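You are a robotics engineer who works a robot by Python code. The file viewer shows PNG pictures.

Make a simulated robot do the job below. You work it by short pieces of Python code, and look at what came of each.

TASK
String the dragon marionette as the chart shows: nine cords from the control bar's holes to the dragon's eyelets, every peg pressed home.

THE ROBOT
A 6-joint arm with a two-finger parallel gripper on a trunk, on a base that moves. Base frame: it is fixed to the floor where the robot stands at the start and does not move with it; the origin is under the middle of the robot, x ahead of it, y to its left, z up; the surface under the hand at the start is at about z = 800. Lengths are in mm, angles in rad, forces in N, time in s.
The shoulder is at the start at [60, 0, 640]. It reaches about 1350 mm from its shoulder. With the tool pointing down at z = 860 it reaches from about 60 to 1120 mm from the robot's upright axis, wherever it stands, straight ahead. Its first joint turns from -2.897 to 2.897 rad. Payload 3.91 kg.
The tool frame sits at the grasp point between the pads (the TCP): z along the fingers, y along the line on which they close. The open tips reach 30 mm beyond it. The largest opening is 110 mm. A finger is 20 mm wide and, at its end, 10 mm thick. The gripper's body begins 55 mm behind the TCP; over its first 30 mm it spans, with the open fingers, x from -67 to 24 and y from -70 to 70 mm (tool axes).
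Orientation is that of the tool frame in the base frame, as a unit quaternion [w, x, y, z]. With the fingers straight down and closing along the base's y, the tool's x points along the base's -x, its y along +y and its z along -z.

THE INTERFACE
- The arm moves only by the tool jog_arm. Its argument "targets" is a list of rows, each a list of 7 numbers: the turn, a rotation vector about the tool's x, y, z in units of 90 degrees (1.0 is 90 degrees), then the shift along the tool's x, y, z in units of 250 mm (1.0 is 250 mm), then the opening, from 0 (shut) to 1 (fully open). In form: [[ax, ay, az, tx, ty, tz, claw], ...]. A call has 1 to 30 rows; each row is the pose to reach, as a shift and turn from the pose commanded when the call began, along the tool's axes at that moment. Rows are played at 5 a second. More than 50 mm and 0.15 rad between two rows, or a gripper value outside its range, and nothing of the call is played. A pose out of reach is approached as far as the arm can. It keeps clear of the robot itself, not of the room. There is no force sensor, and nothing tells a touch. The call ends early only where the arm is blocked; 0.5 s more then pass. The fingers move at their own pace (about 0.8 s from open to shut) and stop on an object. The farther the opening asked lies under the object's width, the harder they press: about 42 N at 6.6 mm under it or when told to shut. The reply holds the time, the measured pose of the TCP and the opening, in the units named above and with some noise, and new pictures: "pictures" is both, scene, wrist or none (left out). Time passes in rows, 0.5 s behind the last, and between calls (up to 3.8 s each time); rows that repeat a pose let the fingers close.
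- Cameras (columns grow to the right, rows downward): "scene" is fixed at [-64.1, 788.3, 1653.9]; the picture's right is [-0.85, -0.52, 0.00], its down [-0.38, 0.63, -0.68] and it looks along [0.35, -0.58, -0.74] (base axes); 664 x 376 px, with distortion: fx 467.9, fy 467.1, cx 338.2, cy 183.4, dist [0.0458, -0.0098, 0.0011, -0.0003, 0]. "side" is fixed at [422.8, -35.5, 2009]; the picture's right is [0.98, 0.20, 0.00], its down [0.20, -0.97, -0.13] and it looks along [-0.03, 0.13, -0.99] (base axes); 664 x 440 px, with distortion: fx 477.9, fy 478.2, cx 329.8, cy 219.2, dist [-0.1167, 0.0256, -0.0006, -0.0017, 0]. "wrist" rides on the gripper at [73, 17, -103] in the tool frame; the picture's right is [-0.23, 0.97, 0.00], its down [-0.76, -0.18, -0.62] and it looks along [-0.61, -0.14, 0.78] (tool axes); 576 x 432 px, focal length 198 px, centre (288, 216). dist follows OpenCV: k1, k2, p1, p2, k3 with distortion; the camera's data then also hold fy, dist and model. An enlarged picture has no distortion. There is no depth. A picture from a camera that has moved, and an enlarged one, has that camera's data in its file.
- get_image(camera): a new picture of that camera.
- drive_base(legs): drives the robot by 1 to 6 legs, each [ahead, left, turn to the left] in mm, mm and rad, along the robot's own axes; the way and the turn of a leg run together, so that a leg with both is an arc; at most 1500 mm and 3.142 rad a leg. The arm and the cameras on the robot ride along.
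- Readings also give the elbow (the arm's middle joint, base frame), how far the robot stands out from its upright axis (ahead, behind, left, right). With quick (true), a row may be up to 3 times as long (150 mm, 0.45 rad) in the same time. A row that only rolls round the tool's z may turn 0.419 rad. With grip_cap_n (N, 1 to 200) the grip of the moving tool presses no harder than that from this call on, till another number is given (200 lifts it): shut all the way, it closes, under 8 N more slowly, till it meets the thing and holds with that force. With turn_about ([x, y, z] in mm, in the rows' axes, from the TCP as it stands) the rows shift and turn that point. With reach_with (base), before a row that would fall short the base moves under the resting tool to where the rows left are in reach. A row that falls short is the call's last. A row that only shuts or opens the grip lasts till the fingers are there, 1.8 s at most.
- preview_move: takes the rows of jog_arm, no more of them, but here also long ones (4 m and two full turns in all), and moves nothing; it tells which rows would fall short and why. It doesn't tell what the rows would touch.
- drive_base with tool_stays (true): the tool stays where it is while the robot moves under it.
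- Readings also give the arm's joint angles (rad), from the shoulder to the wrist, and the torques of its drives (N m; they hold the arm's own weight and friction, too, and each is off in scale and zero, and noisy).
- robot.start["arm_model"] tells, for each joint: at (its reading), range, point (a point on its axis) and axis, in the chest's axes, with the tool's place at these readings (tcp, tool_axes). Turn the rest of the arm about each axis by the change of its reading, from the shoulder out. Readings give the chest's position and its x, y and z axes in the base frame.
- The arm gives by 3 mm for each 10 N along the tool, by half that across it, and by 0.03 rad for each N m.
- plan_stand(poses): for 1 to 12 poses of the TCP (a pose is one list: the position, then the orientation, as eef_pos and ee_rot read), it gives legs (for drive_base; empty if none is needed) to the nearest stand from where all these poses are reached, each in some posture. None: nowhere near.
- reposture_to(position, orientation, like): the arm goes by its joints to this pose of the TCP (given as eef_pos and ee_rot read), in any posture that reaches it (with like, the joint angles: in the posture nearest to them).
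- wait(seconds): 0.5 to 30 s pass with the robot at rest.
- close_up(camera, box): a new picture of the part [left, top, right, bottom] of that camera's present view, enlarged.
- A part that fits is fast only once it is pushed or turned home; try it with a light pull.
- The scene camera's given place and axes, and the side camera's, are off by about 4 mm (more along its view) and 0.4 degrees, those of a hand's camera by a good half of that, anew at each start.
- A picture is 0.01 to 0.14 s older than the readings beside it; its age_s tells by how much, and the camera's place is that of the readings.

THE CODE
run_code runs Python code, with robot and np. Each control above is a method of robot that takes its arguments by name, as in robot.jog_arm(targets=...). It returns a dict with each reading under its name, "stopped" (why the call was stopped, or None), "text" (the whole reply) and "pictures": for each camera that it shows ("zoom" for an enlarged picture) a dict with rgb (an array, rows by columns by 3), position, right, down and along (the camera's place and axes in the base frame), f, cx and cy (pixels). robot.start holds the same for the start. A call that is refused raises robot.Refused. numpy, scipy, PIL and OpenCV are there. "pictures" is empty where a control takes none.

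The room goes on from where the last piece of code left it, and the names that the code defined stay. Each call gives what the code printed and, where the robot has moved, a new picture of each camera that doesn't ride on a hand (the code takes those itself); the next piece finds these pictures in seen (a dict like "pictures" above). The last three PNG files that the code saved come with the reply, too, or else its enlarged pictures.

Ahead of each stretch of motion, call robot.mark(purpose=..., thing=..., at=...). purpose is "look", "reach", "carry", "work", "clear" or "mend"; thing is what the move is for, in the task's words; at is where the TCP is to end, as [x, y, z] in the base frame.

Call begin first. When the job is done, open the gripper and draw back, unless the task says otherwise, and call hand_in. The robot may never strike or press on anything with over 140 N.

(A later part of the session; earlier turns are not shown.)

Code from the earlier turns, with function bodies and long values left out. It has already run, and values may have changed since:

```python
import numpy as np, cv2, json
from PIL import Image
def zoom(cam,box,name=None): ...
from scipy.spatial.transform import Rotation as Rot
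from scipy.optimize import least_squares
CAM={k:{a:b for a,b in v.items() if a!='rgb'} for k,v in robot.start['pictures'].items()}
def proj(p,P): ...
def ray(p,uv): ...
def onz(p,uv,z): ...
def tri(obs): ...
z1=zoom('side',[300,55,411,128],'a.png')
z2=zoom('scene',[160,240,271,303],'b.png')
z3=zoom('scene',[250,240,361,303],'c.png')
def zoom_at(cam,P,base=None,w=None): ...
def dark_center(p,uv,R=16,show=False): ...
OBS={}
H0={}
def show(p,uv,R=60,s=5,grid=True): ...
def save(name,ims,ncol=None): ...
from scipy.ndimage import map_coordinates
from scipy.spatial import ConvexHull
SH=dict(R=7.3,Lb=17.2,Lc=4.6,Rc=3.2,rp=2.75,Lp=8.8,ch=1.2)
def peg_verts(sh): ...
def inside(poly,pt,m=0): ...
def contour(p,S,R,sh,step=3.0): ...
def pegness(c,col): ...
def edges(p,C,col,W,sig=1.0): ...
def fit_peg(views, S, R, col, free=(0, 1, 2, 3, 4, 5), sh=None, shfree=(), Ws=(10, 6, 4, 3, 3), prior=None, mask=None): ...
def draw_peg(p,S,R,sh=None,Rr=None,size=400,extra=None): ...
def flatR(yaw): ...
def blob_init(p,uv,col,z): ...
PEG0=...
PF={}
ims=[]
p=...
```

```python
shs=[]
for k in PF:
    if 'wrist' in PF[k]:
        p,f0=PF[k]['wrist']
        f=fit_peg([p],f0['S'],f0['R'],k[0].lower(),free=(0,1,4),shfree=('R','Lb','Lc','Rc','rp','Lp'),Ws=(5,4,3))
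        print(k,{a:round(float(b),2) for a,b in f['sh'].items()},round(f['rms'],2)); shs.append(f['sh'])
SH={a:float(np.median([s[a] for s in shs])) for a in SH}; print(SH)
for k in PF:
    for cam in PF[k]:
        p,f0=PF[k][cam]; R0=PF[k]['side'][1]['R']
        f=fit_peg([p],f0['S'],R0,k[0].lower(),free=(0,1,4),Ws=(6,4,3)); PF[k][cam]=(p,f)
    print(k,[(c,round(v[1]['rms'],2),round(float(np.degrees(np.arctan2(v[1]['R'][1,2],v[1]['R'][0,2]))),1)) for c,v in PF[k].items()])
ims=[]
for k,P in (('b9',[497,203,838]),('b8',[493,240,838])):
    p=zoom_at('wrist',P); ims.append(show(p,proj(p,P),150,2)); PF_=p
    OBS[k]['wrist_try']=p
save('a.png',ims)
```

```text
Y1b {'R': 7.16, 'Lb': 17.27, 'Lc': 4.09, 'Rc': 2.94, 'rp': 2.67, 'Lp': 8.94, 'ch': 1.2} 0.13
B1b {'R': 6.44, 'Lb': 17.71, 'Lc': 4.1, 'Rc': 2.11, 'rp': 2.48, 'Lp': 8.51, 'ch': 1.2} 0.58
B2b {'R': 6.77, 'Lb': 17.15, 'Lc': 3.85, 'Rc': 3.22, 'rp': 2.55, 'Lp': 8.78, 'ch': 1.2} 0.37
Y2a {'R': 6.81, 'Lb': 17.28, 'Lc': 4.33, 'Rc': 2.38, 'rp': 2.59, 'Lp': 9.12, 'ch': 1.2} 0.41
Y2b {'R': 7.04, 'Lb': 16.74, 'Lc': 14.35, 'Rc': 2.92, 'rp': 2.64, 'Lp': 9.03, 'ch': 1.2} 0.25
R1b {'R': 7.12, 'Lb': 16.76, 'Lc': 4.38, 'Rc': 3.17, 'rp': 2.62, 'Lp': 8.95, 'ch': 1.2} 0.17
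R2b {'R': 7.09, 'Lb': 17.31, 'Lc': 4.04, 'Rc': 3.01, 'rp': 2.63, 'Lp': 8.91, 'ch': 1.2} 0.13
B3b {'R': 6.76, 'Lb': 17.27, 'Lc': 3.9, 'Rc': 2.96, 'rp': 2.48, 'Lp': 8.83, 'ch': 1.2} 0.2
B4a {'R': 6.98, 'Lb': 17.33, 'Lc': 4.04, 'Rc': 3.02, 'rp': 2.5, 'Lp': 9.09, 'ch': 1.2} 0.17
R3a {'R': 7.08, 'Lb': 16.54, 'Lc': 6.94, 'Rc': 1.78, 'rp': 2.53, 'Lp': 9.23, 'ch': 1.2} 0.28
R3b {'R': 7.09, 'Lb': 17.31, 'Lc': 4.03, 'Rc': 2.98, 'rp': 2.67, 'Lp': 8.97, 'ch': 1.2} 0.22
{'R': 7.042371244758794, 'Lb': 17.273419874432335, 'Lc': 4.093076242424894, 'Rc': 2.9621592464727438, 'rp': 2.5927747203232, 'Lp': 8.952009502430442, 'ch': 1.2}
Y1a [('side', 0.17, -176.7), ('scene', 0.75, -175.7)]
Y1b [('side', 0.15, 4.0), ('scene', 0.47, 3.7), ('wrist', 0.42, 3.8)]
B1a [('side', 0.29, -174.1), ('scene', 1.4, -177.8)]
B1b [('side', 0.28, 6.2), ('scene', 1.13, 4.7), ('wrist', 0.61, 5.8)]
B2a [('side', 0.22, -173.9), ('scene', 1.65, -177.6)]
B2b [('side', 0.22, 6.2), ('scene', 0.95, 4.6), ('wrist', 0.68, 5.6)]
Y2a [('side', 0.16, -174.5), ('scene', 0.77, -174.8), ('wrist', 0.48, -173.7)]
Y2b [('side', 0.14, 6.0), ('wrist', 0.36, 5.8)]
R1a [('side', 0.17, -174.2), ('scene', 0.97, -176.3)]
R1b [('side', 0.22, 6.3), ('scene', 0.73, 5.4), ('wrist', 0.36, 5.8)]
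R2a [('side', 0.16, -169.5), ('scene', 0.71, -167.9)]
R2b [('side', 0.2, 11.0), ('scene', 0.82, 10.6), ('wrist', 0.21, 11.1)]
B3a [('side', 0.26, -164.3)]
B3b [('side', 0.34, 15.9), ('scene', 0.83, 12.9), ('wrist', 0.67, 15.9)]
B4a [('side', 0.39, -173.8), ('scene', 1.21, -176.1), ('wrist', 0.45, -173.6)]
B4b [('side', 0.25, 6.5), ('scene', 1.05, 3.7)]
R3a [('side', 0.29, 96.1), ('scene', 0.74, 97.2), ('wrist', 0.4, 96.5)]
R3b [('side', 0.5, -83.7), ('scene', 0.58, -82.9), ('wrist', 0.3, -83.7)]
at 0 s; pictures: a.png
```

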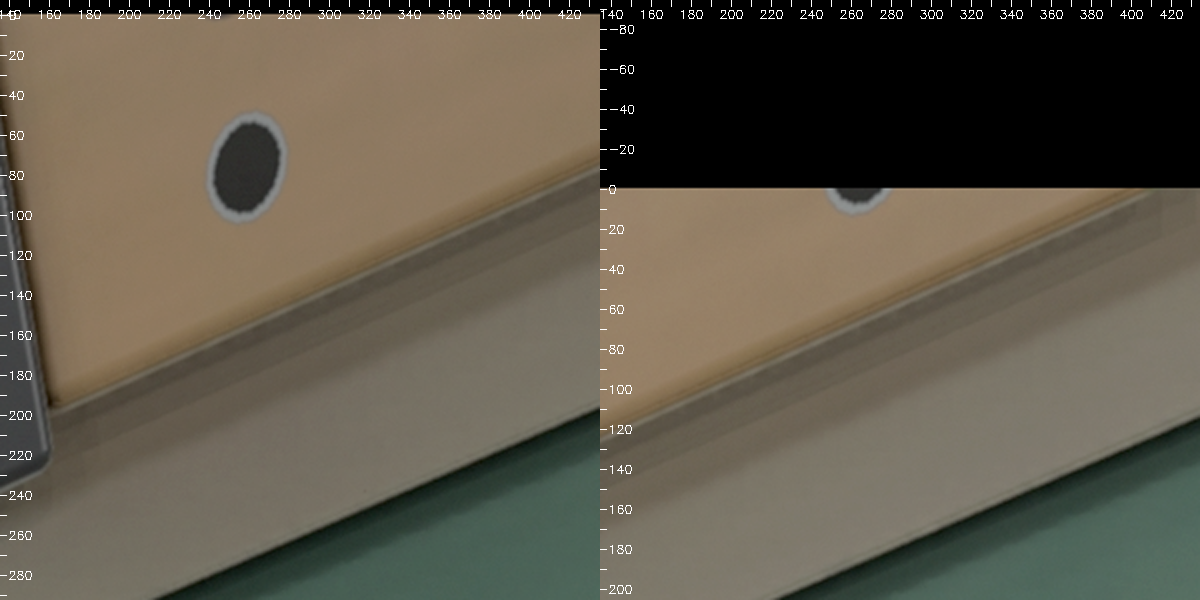

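```python
p=OBS['b9'].pop('wrist_try'); OBS['b8'].pop('wrist_try')
r=dark_center(p,(259,76),R=36); print(r); OBS['b9']['wrist']=({a:b for a,b in p.items() if a!='rgb'},r[0],r[1])
def qR(q): return Rot.from_quat([q[1],q[2],q[3],q[0]]).as_matrix()
T0=np.array(robot.start['eef_pos']); R0=qR(robot.start['ee_rot'])
w=CAM['wrist']; Rc=np.c_[w['right'],w['down'],w['along']]
print(R0.T@(w['position']-T0)); print(np.round(R0.T@Rc,4))
def overlay(p,pts,c,R,s,col=(255,0,255)):
    im=show(p,c,R,s); o=np.round(c)-R
    for q in proj(p,np.atleast_2d(pts)): cv2.circle(im,tuple(int(x) for x in np.round((q-o+0.5)*s*8-4)),14,col,-1,cv2.LINE_AA,3)
    return im
ims=[]; FZ={}
for cam in ('wrist','scene'):
  for sy in (-1,1):
    pts=np.array([[x,sy*y,z] for x in (-10,10) for y in (55,65) for z in (30,0)])@R0.T+T0
    c=T0+R0@[0,sy*58,20]
    p=zoom_at(cam,c); FZ[cam,sy]=p
    ims.append(overlay(p,pts,proj(p,c),200 if cam=='wrist' else 100,1.5 if cam=='wrist' else 3))
save('a.png',ims,2)
```

```text
(array([258.9  ,  76.345]), np.float64(38.15377683781804))
[  72.117   17.2   -104.012]
[[-0.227 -0.759 -0.61 ]
 [ 0.974 -0.177 -0.141]
 [-0.002 -0.626  0.78 ]]
at 0 s; pictures: a.png
```

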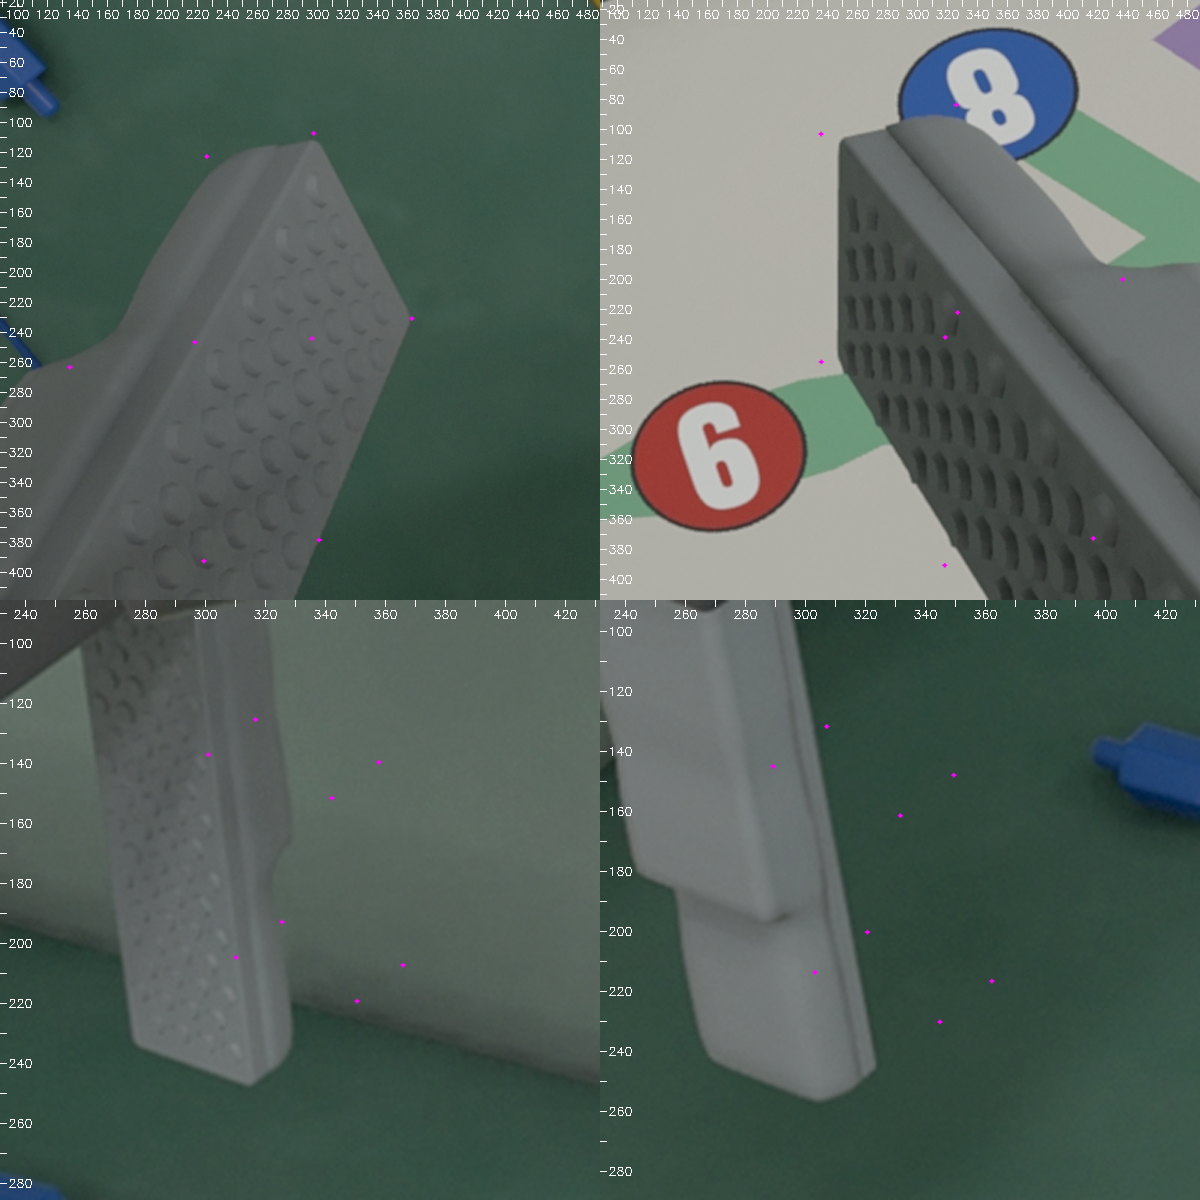

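```python
NS=[]
for i in range(6):
    r=robot.wait(seconds=0.5); p=robot.get_image(camera='wrist')['pictures']['wrist']
    T=np.array(r['eef_pos']); R=qR(r['ee_rot']); Rc=np.c_[p['right'],p['down'],p['along']]
    NS.append((r,p))
    print(r['time_s'],r['eef_pos'],r['ee_rot'],r['opening'],p['position'],p['right'].tolist(),p['along'].tolist(),R.T@(p['position']-T),r['joint angles'],r['joint torques'],r['chest position'],r['chest axes'][0])
```

```text
0.5 [583.7, 105.2, 1066.9] [-0.002, 0.0, 1.0, 0.0] 109.9 [ 512.1  122.5 1171.3] [0.2265, 0.974, -0.0001] [0.6061, -0.141, -0.7828] [  72.017   17.3   -104.113] [-0.199, -0.103, 0.0, 1.686, 0.0, 1.559, 0.199] [0.34, -18.1, -0.73, -20.5, 0.05, 0.33, -0.13] [62.6, 0.4, 639.2] [1.0, 0.0, -0.0025]
1.0 [583.7, 105.2, 1067.0] [-0.002, 0.0, 1.0, 0.0] 109.9 [ 512.   122.4 1171.4] [0.2265, 0.974, -0.0] [0.6061, -0.141, -0.7828] [  72.117   17.2   -104.112] [-0.199, -0.103, 0.0, 1.686, 0.0, 1.559, 0.199] [0.03, -19.64, -0.6, -19.91, 0.07, -0.03, -0.01] [62.6, 0.4, 639.2] [1.0, 0.0, -0.0025]
1.5 [583.7, 105.2, 1066.9] [-0.002, 0.0, 1.0, 0.0] 109.9 [ 512.   122.5 1171.4] [0.2265, 0.974, -0.0] [0.6061, -0.141, -0.7828] [  72.117   17.3   -104.212] [-0.199, -0.103, 0.0, 1.686, 0.0, 1.559, 0.199] [-0.01, -18.74, -0.35, -20.97, 0.01, 0.0, 0.0] [62.6, 0.4, 639.2] [1.0, 0.0, -0.0025]
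2.0 [583.7, 105.2, 1066.9] [-0.002, 0.0, 1.0, 0.0] 109.9 [ 512.   122.5 1171.4] [0.2265, 0.974, -0.0] [0.6061, -0.141, -0.7828] [  72.117   17.3   -104.212] [-0.199, -0.103, 0.0, 1.686, 0.0, 1.559, 0.199] [1.28, -19.04, -0.34, -20.02, -0.06, 0.08, 0.0] [62.6, 0.4, 639.2] [1.0, 0.0, -0.0025]
2.5 [583.7, 105.2, 1066.9] [-0.002, 0.0, 1.0, 0.0] 109.9 [ 512.   122.4 1171.4] [0.2265, 0.974, -0.0] [0.6061, -0.141, -0.7828] [  72.117   17.2   -104.212] [-0.199, -0.103, 0.0, 1.686, 0.0, 1.559, 0.199] [0.87, -18.59, -0.03, -19.77, 0.0, 0.04, -0.09] [62.6, 0.4, 639.2] [1.0, 0.0, -0.0025]
3.1 [583.7, 105.2, 1066.9] [-0.002, 0.0, 1.0, 0.0] 109.9 [ 512.   122.4 1171.4] [0.2265, 0.974, -0.0] [0.6061, -0.141, -0.7828] [  72.117   17.2   -104.212] [-0.199, -0.103, 0.0, 1.686, 0.0, 1.559, 0.199] [0.6, -18.7, -0.18, -20.23, -0.03, -0.01, -0.03] [62.6, 0.4, 639.2] [1.0, 0.0, -0.0025]
at 3 s; pictures: scene, side
```

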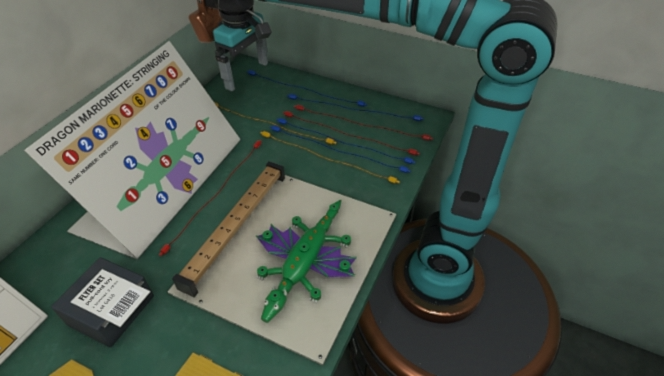

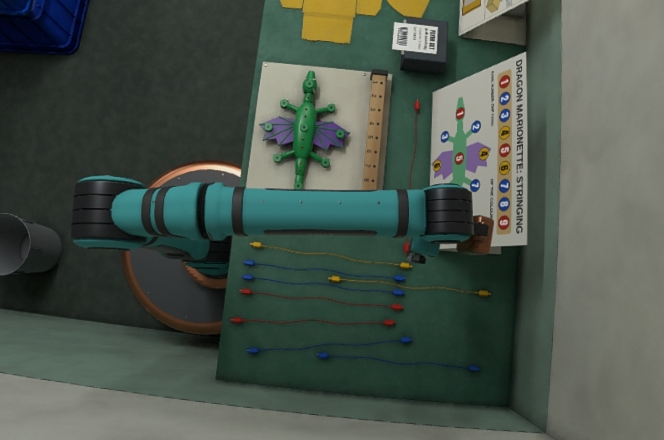

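```python
def strip(p): return {a:b for a,b in p.items() if a not in('rgb','_f')}
def corr(p,d):
    # d: shift (camera axes, mm) and turn (camera axes, mrad)
    q=dict(p); Rc=np.c_[p['right'],p['down'],p['along']]
    U,_,Vt=np.linalg.svd(Rc); Rc=U@Vt
    q['position']=p['position']+Rc@d[:3]; Rn=Rc@Rot.from_rotvec(d[3:]*1e-3).as_matrix()
    q['right'],q['down'],q['along']=Rn.T
    return q
BA=[]  # (cam, picture data, point name, uv, sigma px)
for k,o in OBS.items():
    for cam,v in o.items(): BA.append((cam,v[0],k,np.array(v[1]),0.3))
for k,o in PF.items():
    for cam,(p,f) in o.items():
        BA.append((cam,strip(p),k,proj(p,f['S']-f['R'][:,2]*6),0.35 if cam!='scene' else 1.0))
FING=[('wrist',strip(FZ['wrist',-1]),(10,-54.95,30),(299.5,110.5),1.5),('wrist',strip(FZ['wrist',-1]),(-10,-54.95,30),(362.5,229),1.5),
('wrist',strip(FZ['wrist',1]),(10,54.95,30),(249,109.5),1.5),('wrist',strip(FZ['wrist',1]),(-10,54.95,30),(248,254),1.5),
('scene',strip(FZ['scene',-1]),(-10,-54.95,30),(276,233.5),1.5),('scene',strip(FZ['scene',-1]),(10,-54.95,30),(314.5,247.5),1.5),('scene',strip(FZ['scene',1]),(10,54.95,30),(323.5,245.5),1.5)]
FING=[(c,p,T0+R0@np.array(t),np.array(uv),s) for c,p,t,uv,s in FING]
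def bundle(BA,FING,X0,D0=None,level=None,verbose=True):
    names=sorted(set(b[2] for b in BA)); idx={n:i for i,n in enumerate(names)}
    cams=['scene','side','wrist']
    pri=np.r_[[4,4,7,7,7,7]*2,[2.2,2.2,3.5,4,4,4]]
    def res(x):
        D={c:x[6*i:6*i+6] for i,c in enumerate(cams)}; X=x[18:].reshape(-1,3); o=[x[:18]/pri]
        for c,p,n,uv,s in BA: o.append((proj(corr(p,D[c]),X[idx[n]])-uv)/s)
        for c,p,P,uv,s in FING: o.append((proj(corr(p,D[c]),P)-uv)/s)
        for g in level:
            z=X[[idx[n] for n in g if n in idx],2]; o.append((z-z.mean())/0.15)
        return np.concatenate(o)
    x0=np.r_[np.zeros(18) if D0 is None else np.concatenate([D0[c] for c in cams]),np.concatenate([X0[n] for n in names])]
    s=least_squares(res,x0,loss='soft_l1',f_scale=2)
    cov=np.linalg.inv(s.jac.T@s.jac); sd_=np.sqrt(np.diag(cov))
    D={c:s.x[6*i:6*i+6] for i,c in enumerate(cams)}; X={n:s.x[18+3*i:21+3*i] for n,i in idx.items()}
    if verbose:
        print('rms',np.sqrt(np.mean(s.fun**2)))
        for i,c in enumerate(cams): print(c,D[c],sd_[6*i:6*i+6])
    return D,X,{n:sd_[18+3*i:21+3*i] for n,i in idx.items()},s
X0=dict(H0); X0['b9']=np.array([490,200,836.])
for k in PF: X0[k]=PF[k]['side'][1]['S']-PF[k]['side'][1]['R'][:,2]*6
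LEV=[[k for k in PF],['b%d'%i for i in range(1,10)]]
D,X,SD,s=bundle(BA,FING,X0,level=LEV)
for k in X: print(k,X[k],SD[k])
print(s.fun[18+2*len(BA):18+2*len(BA)+14])
```

```text
rms 0.5461879067287844
scene [ 4.293  0.019 10.31  11.659  7.161  1.486] [2.174 1.344 3.865 0.748 1.539 1.622]
side [ 3.632  2.354  9.884  0.891  3.879 -5.316] [2.35  1.667 3.539 1.436 2.051 2.068]
wrist [-0.937 -0.594  1.592 -1.006  1.116 -2.123] [0.22  0.25  0.274 1.125 1.383 1.648]
B1a [223.811 -29.32  807.009] [1.235 1.056 1.412]
B1b [601.167  12.01  806.951] [0.533 0.524 1.413]
B2a [227.625 -64.753 807.015] [1.232 1.152 1.413]
B2b [605.051 -23.44  806.931] [0.576 0.663 1.413]
B3a [ 281.498 -236.941  806.985] [1.168 1.694 1.414]
B3b [ 646.662 -133.186  807.038] [0.832 1.111 1.411]
B4a [ 450.056 -211.803  806.973] [0.725 1.469 1.412]
B4b [ 827.45  -168.905  807.004] [1.523 1.326 1.414]
R1a [ 231.513 -100.049  807.001] [1.232 1.257 1.413]
R1b [608.98  -58.937 806.959] [0.626 0.805 1.413]
R2a [ 225.417 -173.205  806.965] [1.301 1.515 1.414]
R2b [ 598.064 -100.271  807.013] [0.646 0.972 1.412]
R3a [560.498 465.221 806.999] [0.848 1.365 1.412]
R3b [601.61   87.716 806.994] [0.498 0.264 1.412]
Y1a [231.054  18.844 806.955] [1.197 0.924 1.411]
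Y1b [609.722  45.749 806.995] [0.54  0.399 1.413]
Y2a [440.464 -22.876 806.965] [0.475 0.734 1.414]
Y2b [818.268  18.039 806.972] [1.367 0.683 1.41 ]
b1 [455.745 485.865 848.624] [0.921 1.438 1.19 ]
b2 [459.686 449.381 848.615] [0.847 1.295 1.188]
b3 [463.673 412.869 848.65 ] [0.774 1.153 1.188]
b4 [467.648 376.409 848.599] [0.702 1.013 1.187]
b5 [471.708 339.924 848.609] [0.632 0.874 1.187]
b6 [475.572 303.517 848.709] [0.565 0.739 1.188]
b7 [479.661 267.    848.622] [0.5   0.607 1.188]
b8 [483.605 230.543 848.557] [0.44  0.485 1.189]
b9 [487.551 194.063 848.652] [0.37  0.353 1.187]
d1 [275.56  446.224 844.392] [1.287 1.393 1.238]
d2 [342.051 403.642 822.769] [1.032 1.191 1.31 ]
d3 [219.84  390.317 822.475] [1.414 1.268 1.333]
d4 [379.548 333.867 840.51 ] [0.822 0.915 1.231]
d5 [288.32  327.964 852.548] [1.102 0.99  1.192]
d6 [198.177 314.049 840.35 ] [1.418 1.078 1.257]
d7 [357.92  257.795 822.751] [0.801 0.705 1.305]
d8 [235.686 244.353 822.416] [1.228 0.863 1.321]
d9 [304.144 184.072 826.599] [0.931 0.648 1.298]
[ 0.086 -1.771  1.796  2.374 -0.44  -3.957 -0.644  1.995 -0.933 -0.723  0.529 -0.341  0.613 -0.717]
at 3 s; pictures: none, as the robot has not moved
```

```python
def cp(p,cam): return corr(p,D[cam])
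def cam_now(cam): return cp(CAM[cam],cam)
def topmap(cam='side',xr=(120,880),yr=(-300,600),z=803,res=0.75,nz=3,grid=True,name=None):
    # rectified plan: image right = -y, image up = +x (as seen from the robot)
    ys=np.arange(yr[1],yr[0],-res); xs=np.arange(xr[1],xr[0],-res)
    G=np.stack(np.broadcast_arrays(xs[:,None],ys[None,:],np.full((1,1),float(z))),-1)
    W,H={'scene':(664,376),'side':(664,440)}[cam]
    uv=proj(cam_now(cam),G); u0,v0=np.maximum(uv.reshape(-1,2).min(0),0); u1,v1=np.minimum(uv.reshape(-1,2).max(0),[W,H])
    w,h=W/nz,H/nz; out=np.zeros(G.shape,np.uint8)
    for l in np.arange(u0,u1,w*0.85):
        for t in np.arange(v0,v1,h*0.85):
            l2,t2=min(l,W-w),min(t,H-h)
            p=zoom(cam,[int(l2),int(t2),int(l2+w),int(t2+h)]); q=proj(cp(p,cam),G).astype(np.float32)
            m=(q[...,0]>2)&(q[...,1]>2)&(q[...,0]<p['rgb'].shape[1]-3)&(q[...,1]<p['rgb'].shape[0]-3)
            im=cv2.remap(p['rgb'],q[...,0],q[...,1],cv2.INTER_LINEAR); out[m]=im[m]
    raw=out.copy()
    out=np.clip((out/255.)**0.7*255,0,255).astype(np.uint8)
    if grid:
        for x in range(int(np.ceil(xr[0]/50))*50,int(xr[1]),50):
            r=int((xr[1]-x)/res); cv2.putText(out,str(x),(2,r+4),cv2.FONT_HERSHEY_SIMPLEX,0.4,(255,255,255),1)
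            for y in range(int(np.ceil(yr[0]/50))*50,int(yr[1]),50):
                c=int((yr[1]-y)/res); cv2.drawMarker(out,(c,r),(255,255,255),cv2.MARKER_CROSS,5,1)
        for y in range(int(np.ceil(yr[0]/50))*50,int(yr[1]),50):
            cv2.putText(out,str(y),(int((yr[1]-y)/res)-12,12),cv2.FONT_HERSHEY_SIMPLEX,0.4,(255,255,255),1)
    if name: Image.fromarray(out).save(name)
    return out,raw
_=topmap('side',xr=(100,980),yr=(-380,750),res=0.9,name='a.png')
_=topmap('scene',xr=(100,980),yr=(-380,750),res=0.9,name='b.png')
def tri2(a,b): return tri([(cam_now('scene'),a),(cam_now('side'),b)])
print('chart top left',tri2((25,149),(526,52)))
print('chart top right',tri2((169,41),(526,245)))
print('chart bottom left',tri2((137,257),(432,92)))
print('chart bottom right',onz(cam_now('scene'),(240,140),801))
print('box',tri2((100,258),(446,20)),tri2((151,290),(446,62)))
```

```text
chart top left (array([ 741.926,  529.08 , 1065.176]), [np.float64(0.44668226819616125), np.float64(0.44668226819584606)])
chart top right (array([ 801.447,  118.536, 1063.031]), [np.float64(0.27662156510499153), np.float64(0.27662156510466795)])
chart bottom left (array([592.806, 508.269, 810.894]), [np.float64(0.5943134209548622), np.float64(0.5943134209548042)])
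chart bottom right [657.18   95.508 801.   ]
box (array([553.447, 603.49 , 964.832]), [np.float64(26.66526503978152), np.float64(26.665265039781467)]) (array([571.875, 568.123, 800.634]), [np.float64(53.96079404122909), np.float64(53.960794041228986)])
at 3 s; pictures: a.png, b.png
```

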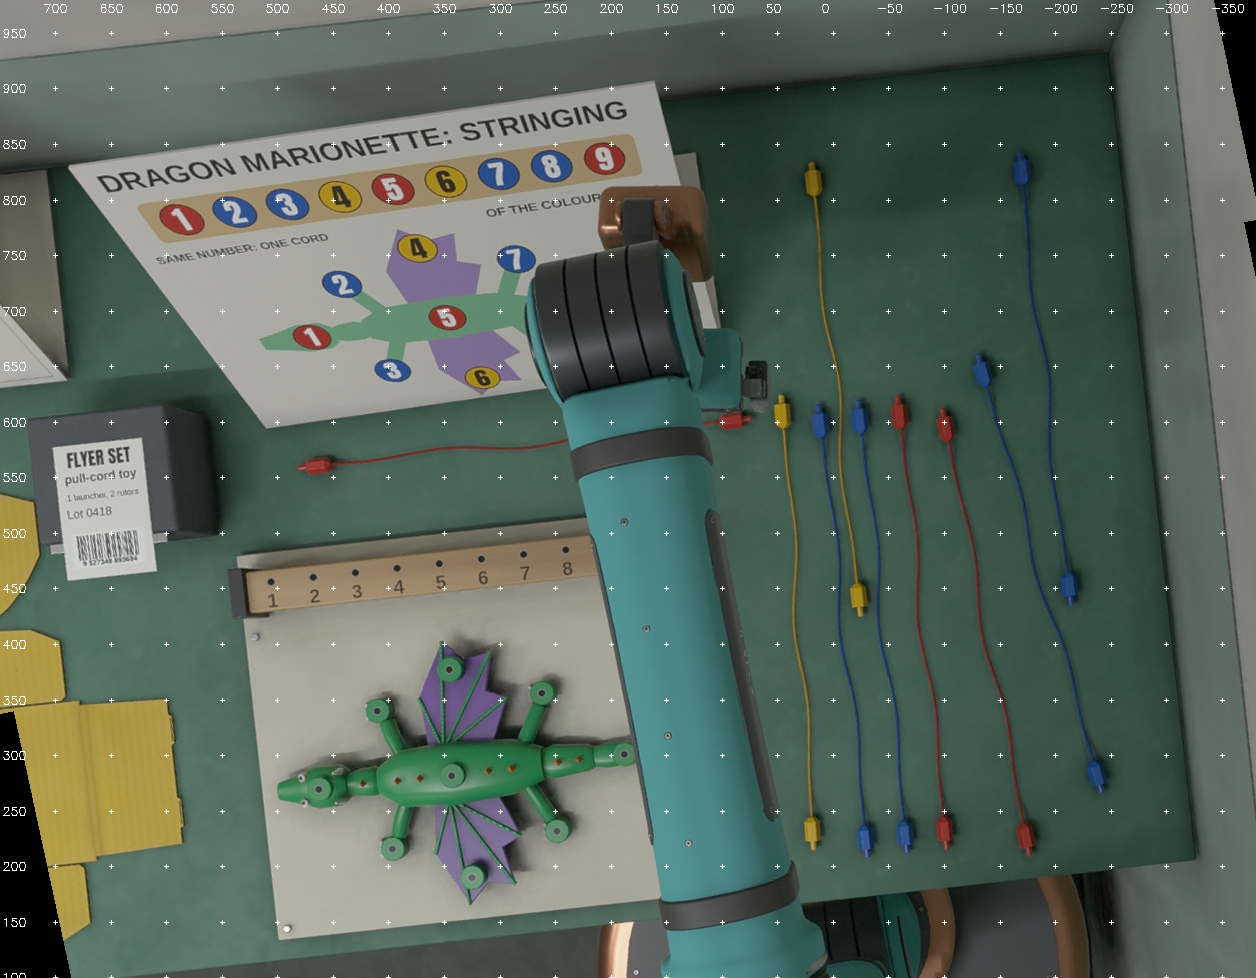

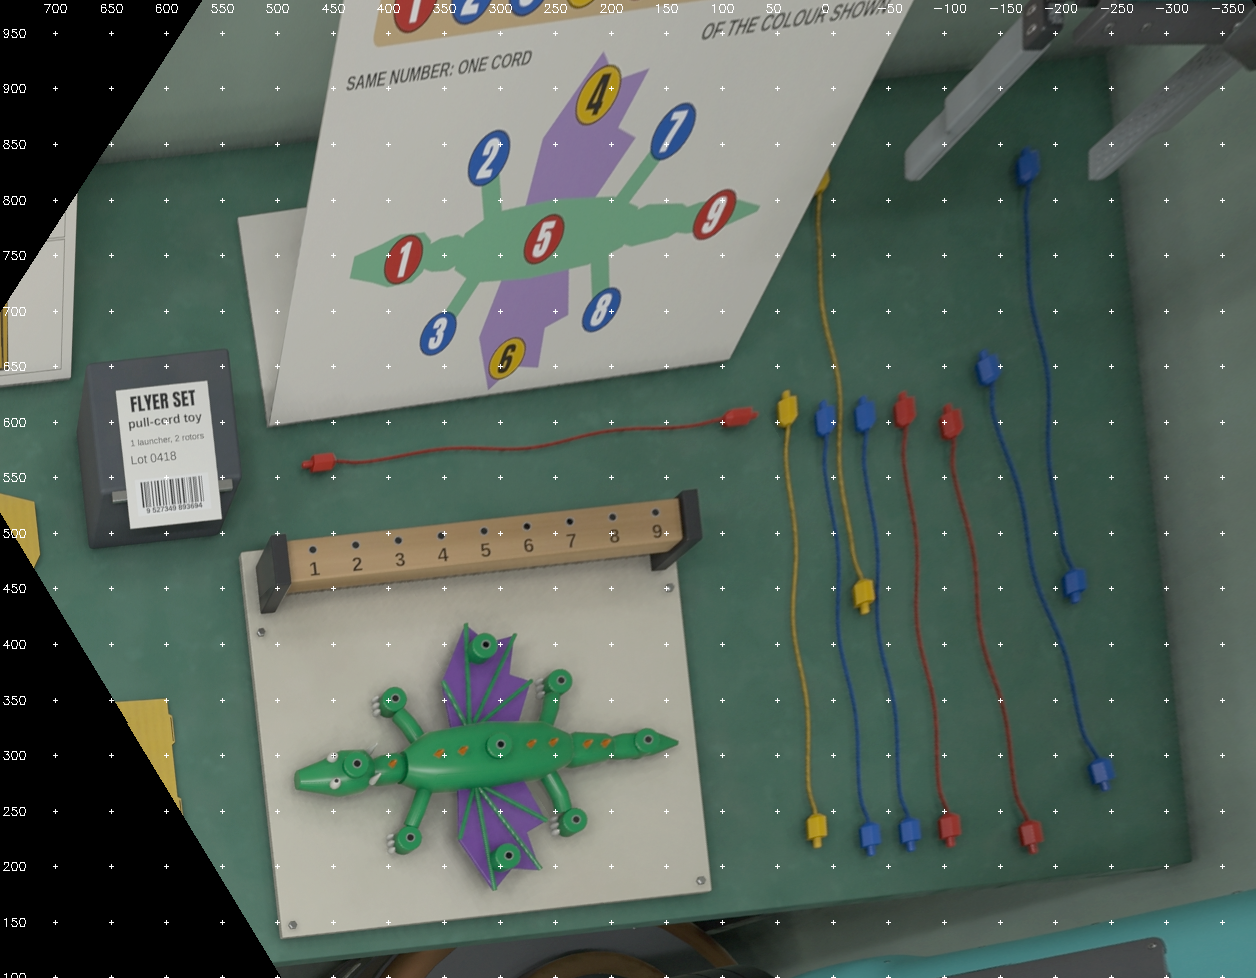

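```python
r=robot.wait(seconds=0.5); T1=np.array(r['eef_pos']); R1=qR(r['ee_rot'])
def box_pts(x,y,z): return np.array([[a,b,c] for a in x for b in y for c in z],float)
def draw_boxes(p,boxes,T,R,s=2):
    im=np.clip((p['rgb']/255.)**0.6*255,0,255).astype(np.uint8); im=cv2.resize(im,None,fx=s,fy=s,interpolation=cv2.INTER_CUBIC)
    for b in boxes:
        q=(proj(p,box_pts(*b)@R.T+T)+0.5)*s
        for i in range(8):
            for k in (1,2,4):
                if not i&k: cv2.line(im,tuple(q[i].astype(int)),tuple(q[i|k].astype(int)),(255,255,0),1,cv2.LINE_AA)
    return im
GB=[((-22,22),(-58,58),(-100,-55)),((-80,-30),(-25,25),(-150,-75)),((62,92),(3,33),(-125,-95))]
pA=cp(zoom('scene',[170,0,290,68]),'scene'); pB=cp(zoom('side',[395,175,515,275]),'side')
save('a.png',draw_boxes(pA,GB,T1,R1)); save('b.png',draw_boxes(pB,GB,T1,R1))
p=zoom('scene',[330,0,600,376]); save('c.png',cv2.resize(p['rgb'],None,fx=1.8,fy=1.8))
```

```text
at 4 s; pictures: scene, side, a.png, b.png, c.png
```

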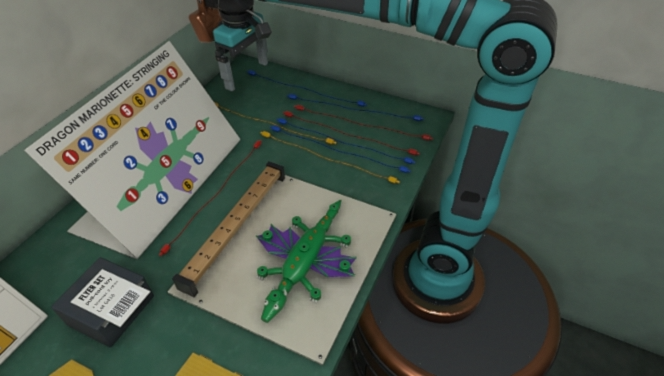

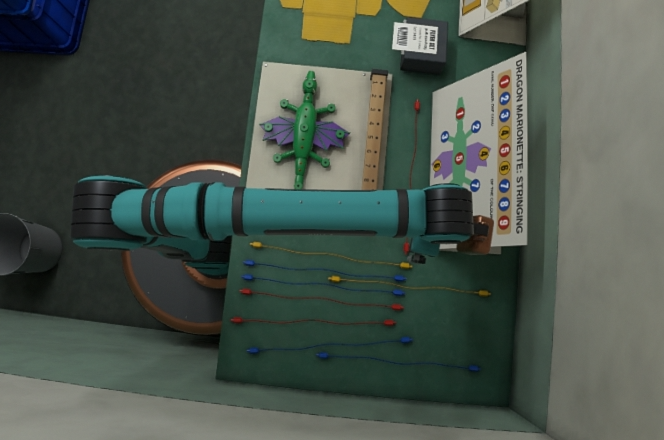

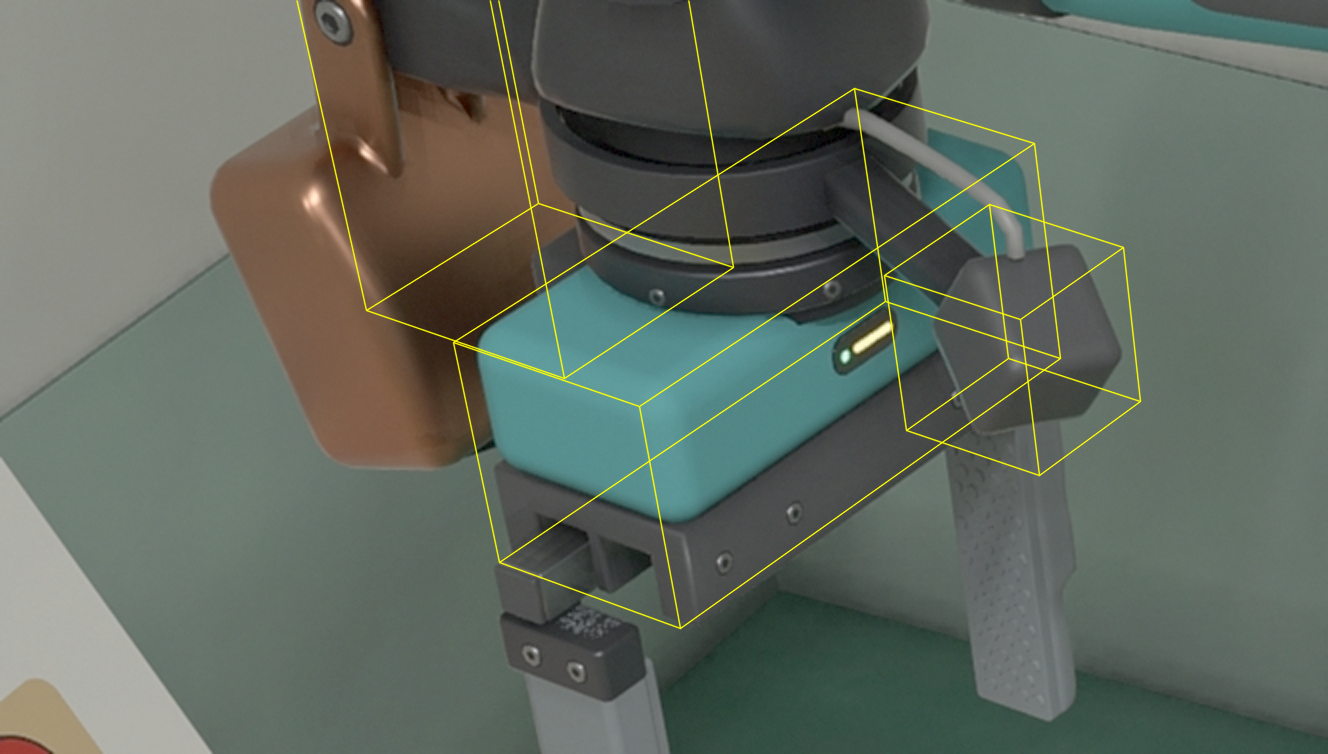

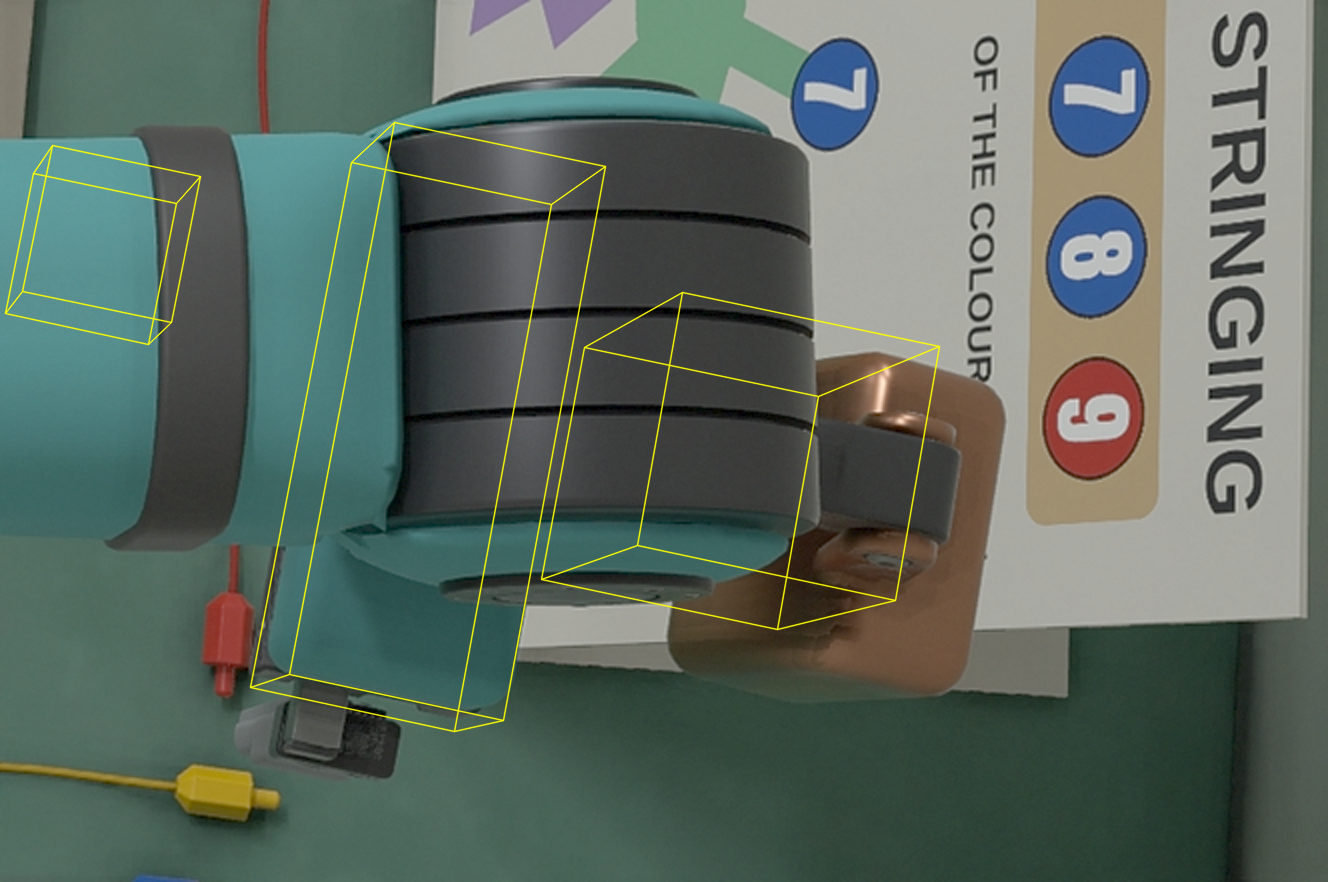

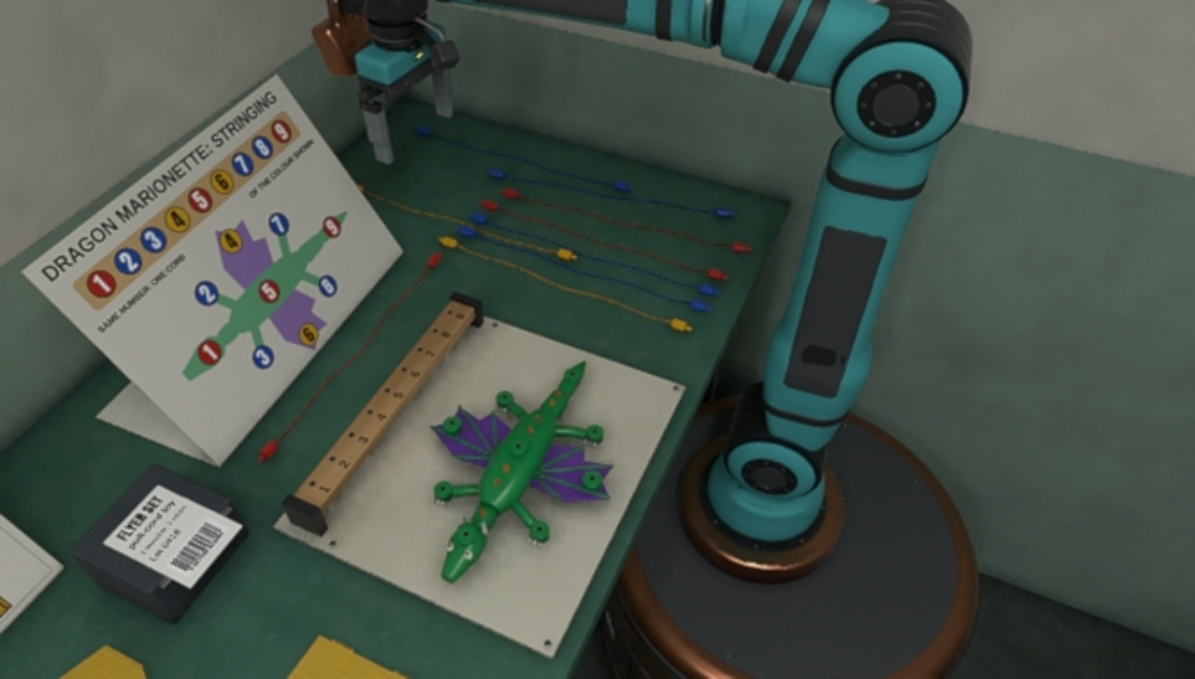

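```python
def on_tool_plane(p,uv,ax,val,T,R):
    d=R.T@ray(p,np.array(uv)/2-0.25); o=R.T@(p['position']-T); return o+d*(val-o[ax])/d[ax]
for y in (25,30,35):
    print(y,[on_tool_plane(pA,uv,1,y,T1,R1) for uv in ((211,190),(325,460),(345,467),(445,468),(312,200))])
for z in (-110,-120,-130):
    print(z,[on_tool_plane(pB,uv,2,z,T1,R1) for uv in ((1004,410),(966,680),(880,353),(940,694))])
print([on_tool_plane(pB,uv,2,-75,T1,R1) for uv in ((670,650),(810,701))])
for y in (17,28): print('cam',[on_tool_plane(pA,uv,1,y,T1,R1) for uv in ((1120,350),(1075,247),(985,432),(935,325),(1080,415))])
print('box',[onz(cam_now('scene'),np.array(uv),z) for uv,z in (((97,343),801),((100,258),880),((100,258),860))])
p1=cp(zoom('scene',[45,250,165,350]),'scene'); p2=cp(zoom('side',[380,10,460,80]),'side')
save('a.png',[cv2.resize(np.clip((p['rgb']/255.)**0.6*255,0,255).astype(np.uint8),None,fx=1,fy=1) for p in (p1,p2)])
```

```text
25 [array([-115.714,   25.   ,  -90.176]), array([-101.448,   25.   ,  -36.653]), array([-96.107,  25.   , -36.692]), array([-67.605,  25.   , -44.946]), array([-88.067,  25.   , -95.477])]
30 [array([-109.823,   30.   ,  -93.92 ]), array([-95.666,  30.   , -40.808]), array([-90.365,  30.   , -40.847]), array([-62.083,  30.   , -49.038]), array([-82.388,  30.   , -99.181])]
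35 [array([-103.931,   35.   ,  -97.664]), array([-89.884,  35.   , -44.964]), array([-84.624,  35.   , -45.002]), array([-56.561,  35.   , -53.13 ]), array([ -76.709,   35.   , -102.884])]
-110 [array([-107.384,   23.378, -110.   ]), array([-108.841,  -31.857, -110.   ]), array([ -80.969,   29.561, -110.   ]), array([-104.216,  -35.7  , -110.   ])]
-120 [array([-104.118,   21.377, -120.   ]), array([-105.558,  -33.186, -120.   ]), array([ -78.024,   27.485, -120.   ]), array([-100.988,  -36.982, -120.   ])]
-130 [array([-100.853,   19.376, -130.   ]), array([-102.274,  -34.514, -130.   ]), array([ -75.08 ,   25.408, -130.   ]), array([ -97.761,  -38.264, -130.   ])]
[array([-58.886, -33.969, -75.   ]), array([-89.254, -38.316, -75.   ])]
cam [array([ 100.341,   17.   , -113.998]), array([  92.77 ,   17.   , -131.384]), array([ 66.428,  17.   , -88.145]), array([  57.923,   17.   , -106.879]), array([ 89.414,  17.   , -98.235])]
cam [array([ 109.533,   28.   , -121.736]), array([ 102.089,   28.   , -138.831]), array([ 76.187,  28.   , -96.316]), array([  67.824,   28.   , -114.736]), array([  98.788,   28.   , -106.237])]
box [array([516.473, 676.061, 801.   ]), array([597.596, 568.709, 880.   ]), array([614.866, 563.191, 860.   ])]
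at 4 s; pictures: a.png
```

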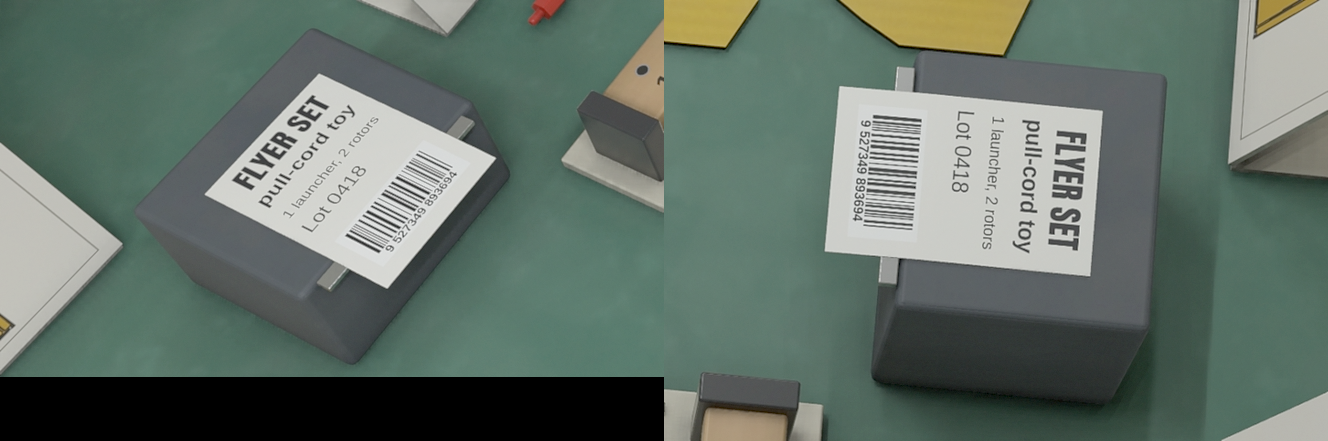

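```python
print('box',tri([(p1,(315,30)),(p2,(1148-664,327))]),tri([(p1,(134,211)),(p2,(1166-664,75))]),tri([(p1,(476,106)),(p2,(897-664,305))]))
print('box bottom',onz(p2,(873-664,383),801),onz(p2,(1113-664,405),801))
a1=cp(z1,'side'); a2=cp(z2,'scene')
print('board corner',tri([(a1,(547,118)),(a2,(51,306))]))
print('screw',tri([(a1,(382,120)),(a2,(245,363))]))
print('endblock',tri([(a1,(428,87)),(a2,(181,275))]),tri([(a1,(526,95)),(a2,(75,228))]),tri([(a1,(524,125)),(a2,(100,199))]),tri([(a1,(424,116)),(a2,(205,246))]))
print('bar edges',onz(a1,(504,200),848.6),onz(a1,(424,200),848.6))
a3=cp(z3,'scene')
print('spikes',tri([(a1,(40,328)),(a3,(253,149))]),tri([(a1,(36,372)),(a3,(280,102))]),'horns',tri([(a1,(85,209)),(a3,(137,265))]),tri([(a1,(24,204)),(a3,(208,296))]))
print('eye',tri([(a1,(88,154)),(a3,(95,369))]))
print('wing tip',tri([(a1,(196,405)),(a3,(112,76))]))
AM=robot.start['arm_model']; 
JP=np.array(AM['point']); JA=np.array(AM['axis']); JAT=np.array(AM['at']); JR=np.array(AM['range']); JI=[0,1,3,4,5,6]
for j in JI: JA[j]/=np.linalg.norm(JA[j])
CHP=np.array(robot.start['chest position']); CHR=np.array(robot.start['chest axes']).T
U_,_,V_=np.linalg.svd(np.array(AM['tool_axes']).T); TA=U_@V_
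def fk(q,full=False):
    R=np.eye(3); t=np.zeros(3); pts=[]; axs=[]
    for j in JI:
        pts.append(R@JP[j]+t); axs.append(R@JA[j])
        Rj=Rot.from_rotvec(JA[j]*(q[j]-JAT[j])).as_matrix()
        t=t+R@(JP[j]-Rj@JP[j]); R=R@Rj
    P=CHP+CHR@(R@np.array(AM['tcp'])+t); Rt=CHR@R@TA
    if full: return P,Rt,CHP+np.array(pts)@CHR.T,np.array(axs)@CHR.T
    return P,Rt
def ik(P,R,q0,n=60):
    q=np.array(q0,float)
    for i in range(n):
        p,r_,pts,axs=fk(q,True)
        e=np.r_[(P-p)/300,Rot.from_matrix(R@r_.T).as_rotvec()]
        if np.linalg.norm(e)<2e-5: break
        J=np.vstack([np.cross(axs,p-pts).T/300,axs.T])
        dq=J.T@np.linalg.solve(J@J.T+1e-4*np.eye(6),e); dq*=min(1,0.3/abs(dq).max())
        q[JI]+=dq
    return q,np.linalg.norm(e)
print(fk(r['joint angles']),r['eef_pos'],fk(r['joint angles'],True)[2],r['elbow'])
```

```text
box (array([604.238, 565.761, 872.806]), [np.float64(1.6527291118217984), np.float64(1.6527291118218181)]) (array([592.493, 680.986, 873.009]), [np.float64(0.45170266412301746), np.float64(0.45170266412291765)]) (array([498.488, 554.14 , 871.375]), [np.float64(1.2009258074571032), np.float64(1.200925807456879)])
box bottom [500.345 553.174 801.   ] [608.015 565.714 801.   ]
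board corner (array([479.401, 534.648, 808.121]), [np.float64(0.2714149169583651), np.float64(0.27141491695817827)])
screw (array([407.332, 517.289, 810.186]), [np.float64(0.09161110635481275), np.float64(0.09161110635480756)])
endblock (array([424.246, 517.12 , 850.775]), [np.float64(0.403625269902423), np.float64(0.40362526990250996)]) (array([466.33 , 522.249, 850.945]), [np.float64(0.608921703837296), np.float64(0.6089217038372282)]) (array([468.2  , 509.364, 849.53 ]), [np.float64(0.5634365599218872), np.float64(0.5634365599217965)]) (array([425.424, 504.512, 849.774]), [np.float64(0.05520987444073475), np.float64(0.05520987444074608)])
bar edges [466.777 474.973 848.6  ] [432.992 467.697 848.6  ]
spikes (array([283.695, 375.903, 850.882]), [np.float64(0.12062323299773543), np.float64(0.12062323299770226)]) (array([286.33 , 356.139, 851.756]), [np.float64(0.11010286392086559), np.float64(0.11010286392087992)]) horns (array([290.778, 431.937, 850.551]), [np.float64(0.30324810810867), np.float64(0.30324810810884983)]) (array([264.627, 428.932, 849.935]), [np.float64(0.18730135596634354), np.float64(0.18730135596642458)])
eye (array([285.422, 463.045, 836.062]), [np.float64(0.2338696281364595), np.float64(0.2338696281364311)])
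wing tip (array([354.379, 364.627, 826.711]), [np.float64(0.11935559977654889), np.float64(0.11935559977653758)])
(array([ 583.128,  105.517, 1068.911]), array([[-1.,  0., -0.],
       [ 0.,  1., -0.],
       [ 0., -0., -1.]])) [583.7, 105.2, 1066.9] [[  61.027    0.155  489.903]
 [  61.002    0.2    639.904]
 [  46.285   -2.758 1234.269]
 [ 218.516   31.934 1278.37 ]
 [ 583.216  105.481 1273.913]
 [ 583.213  105.459 1203.913]] [46.6, -3.0, 1233.0]
at 4 s; pictures: none, as the robot has not moved
```

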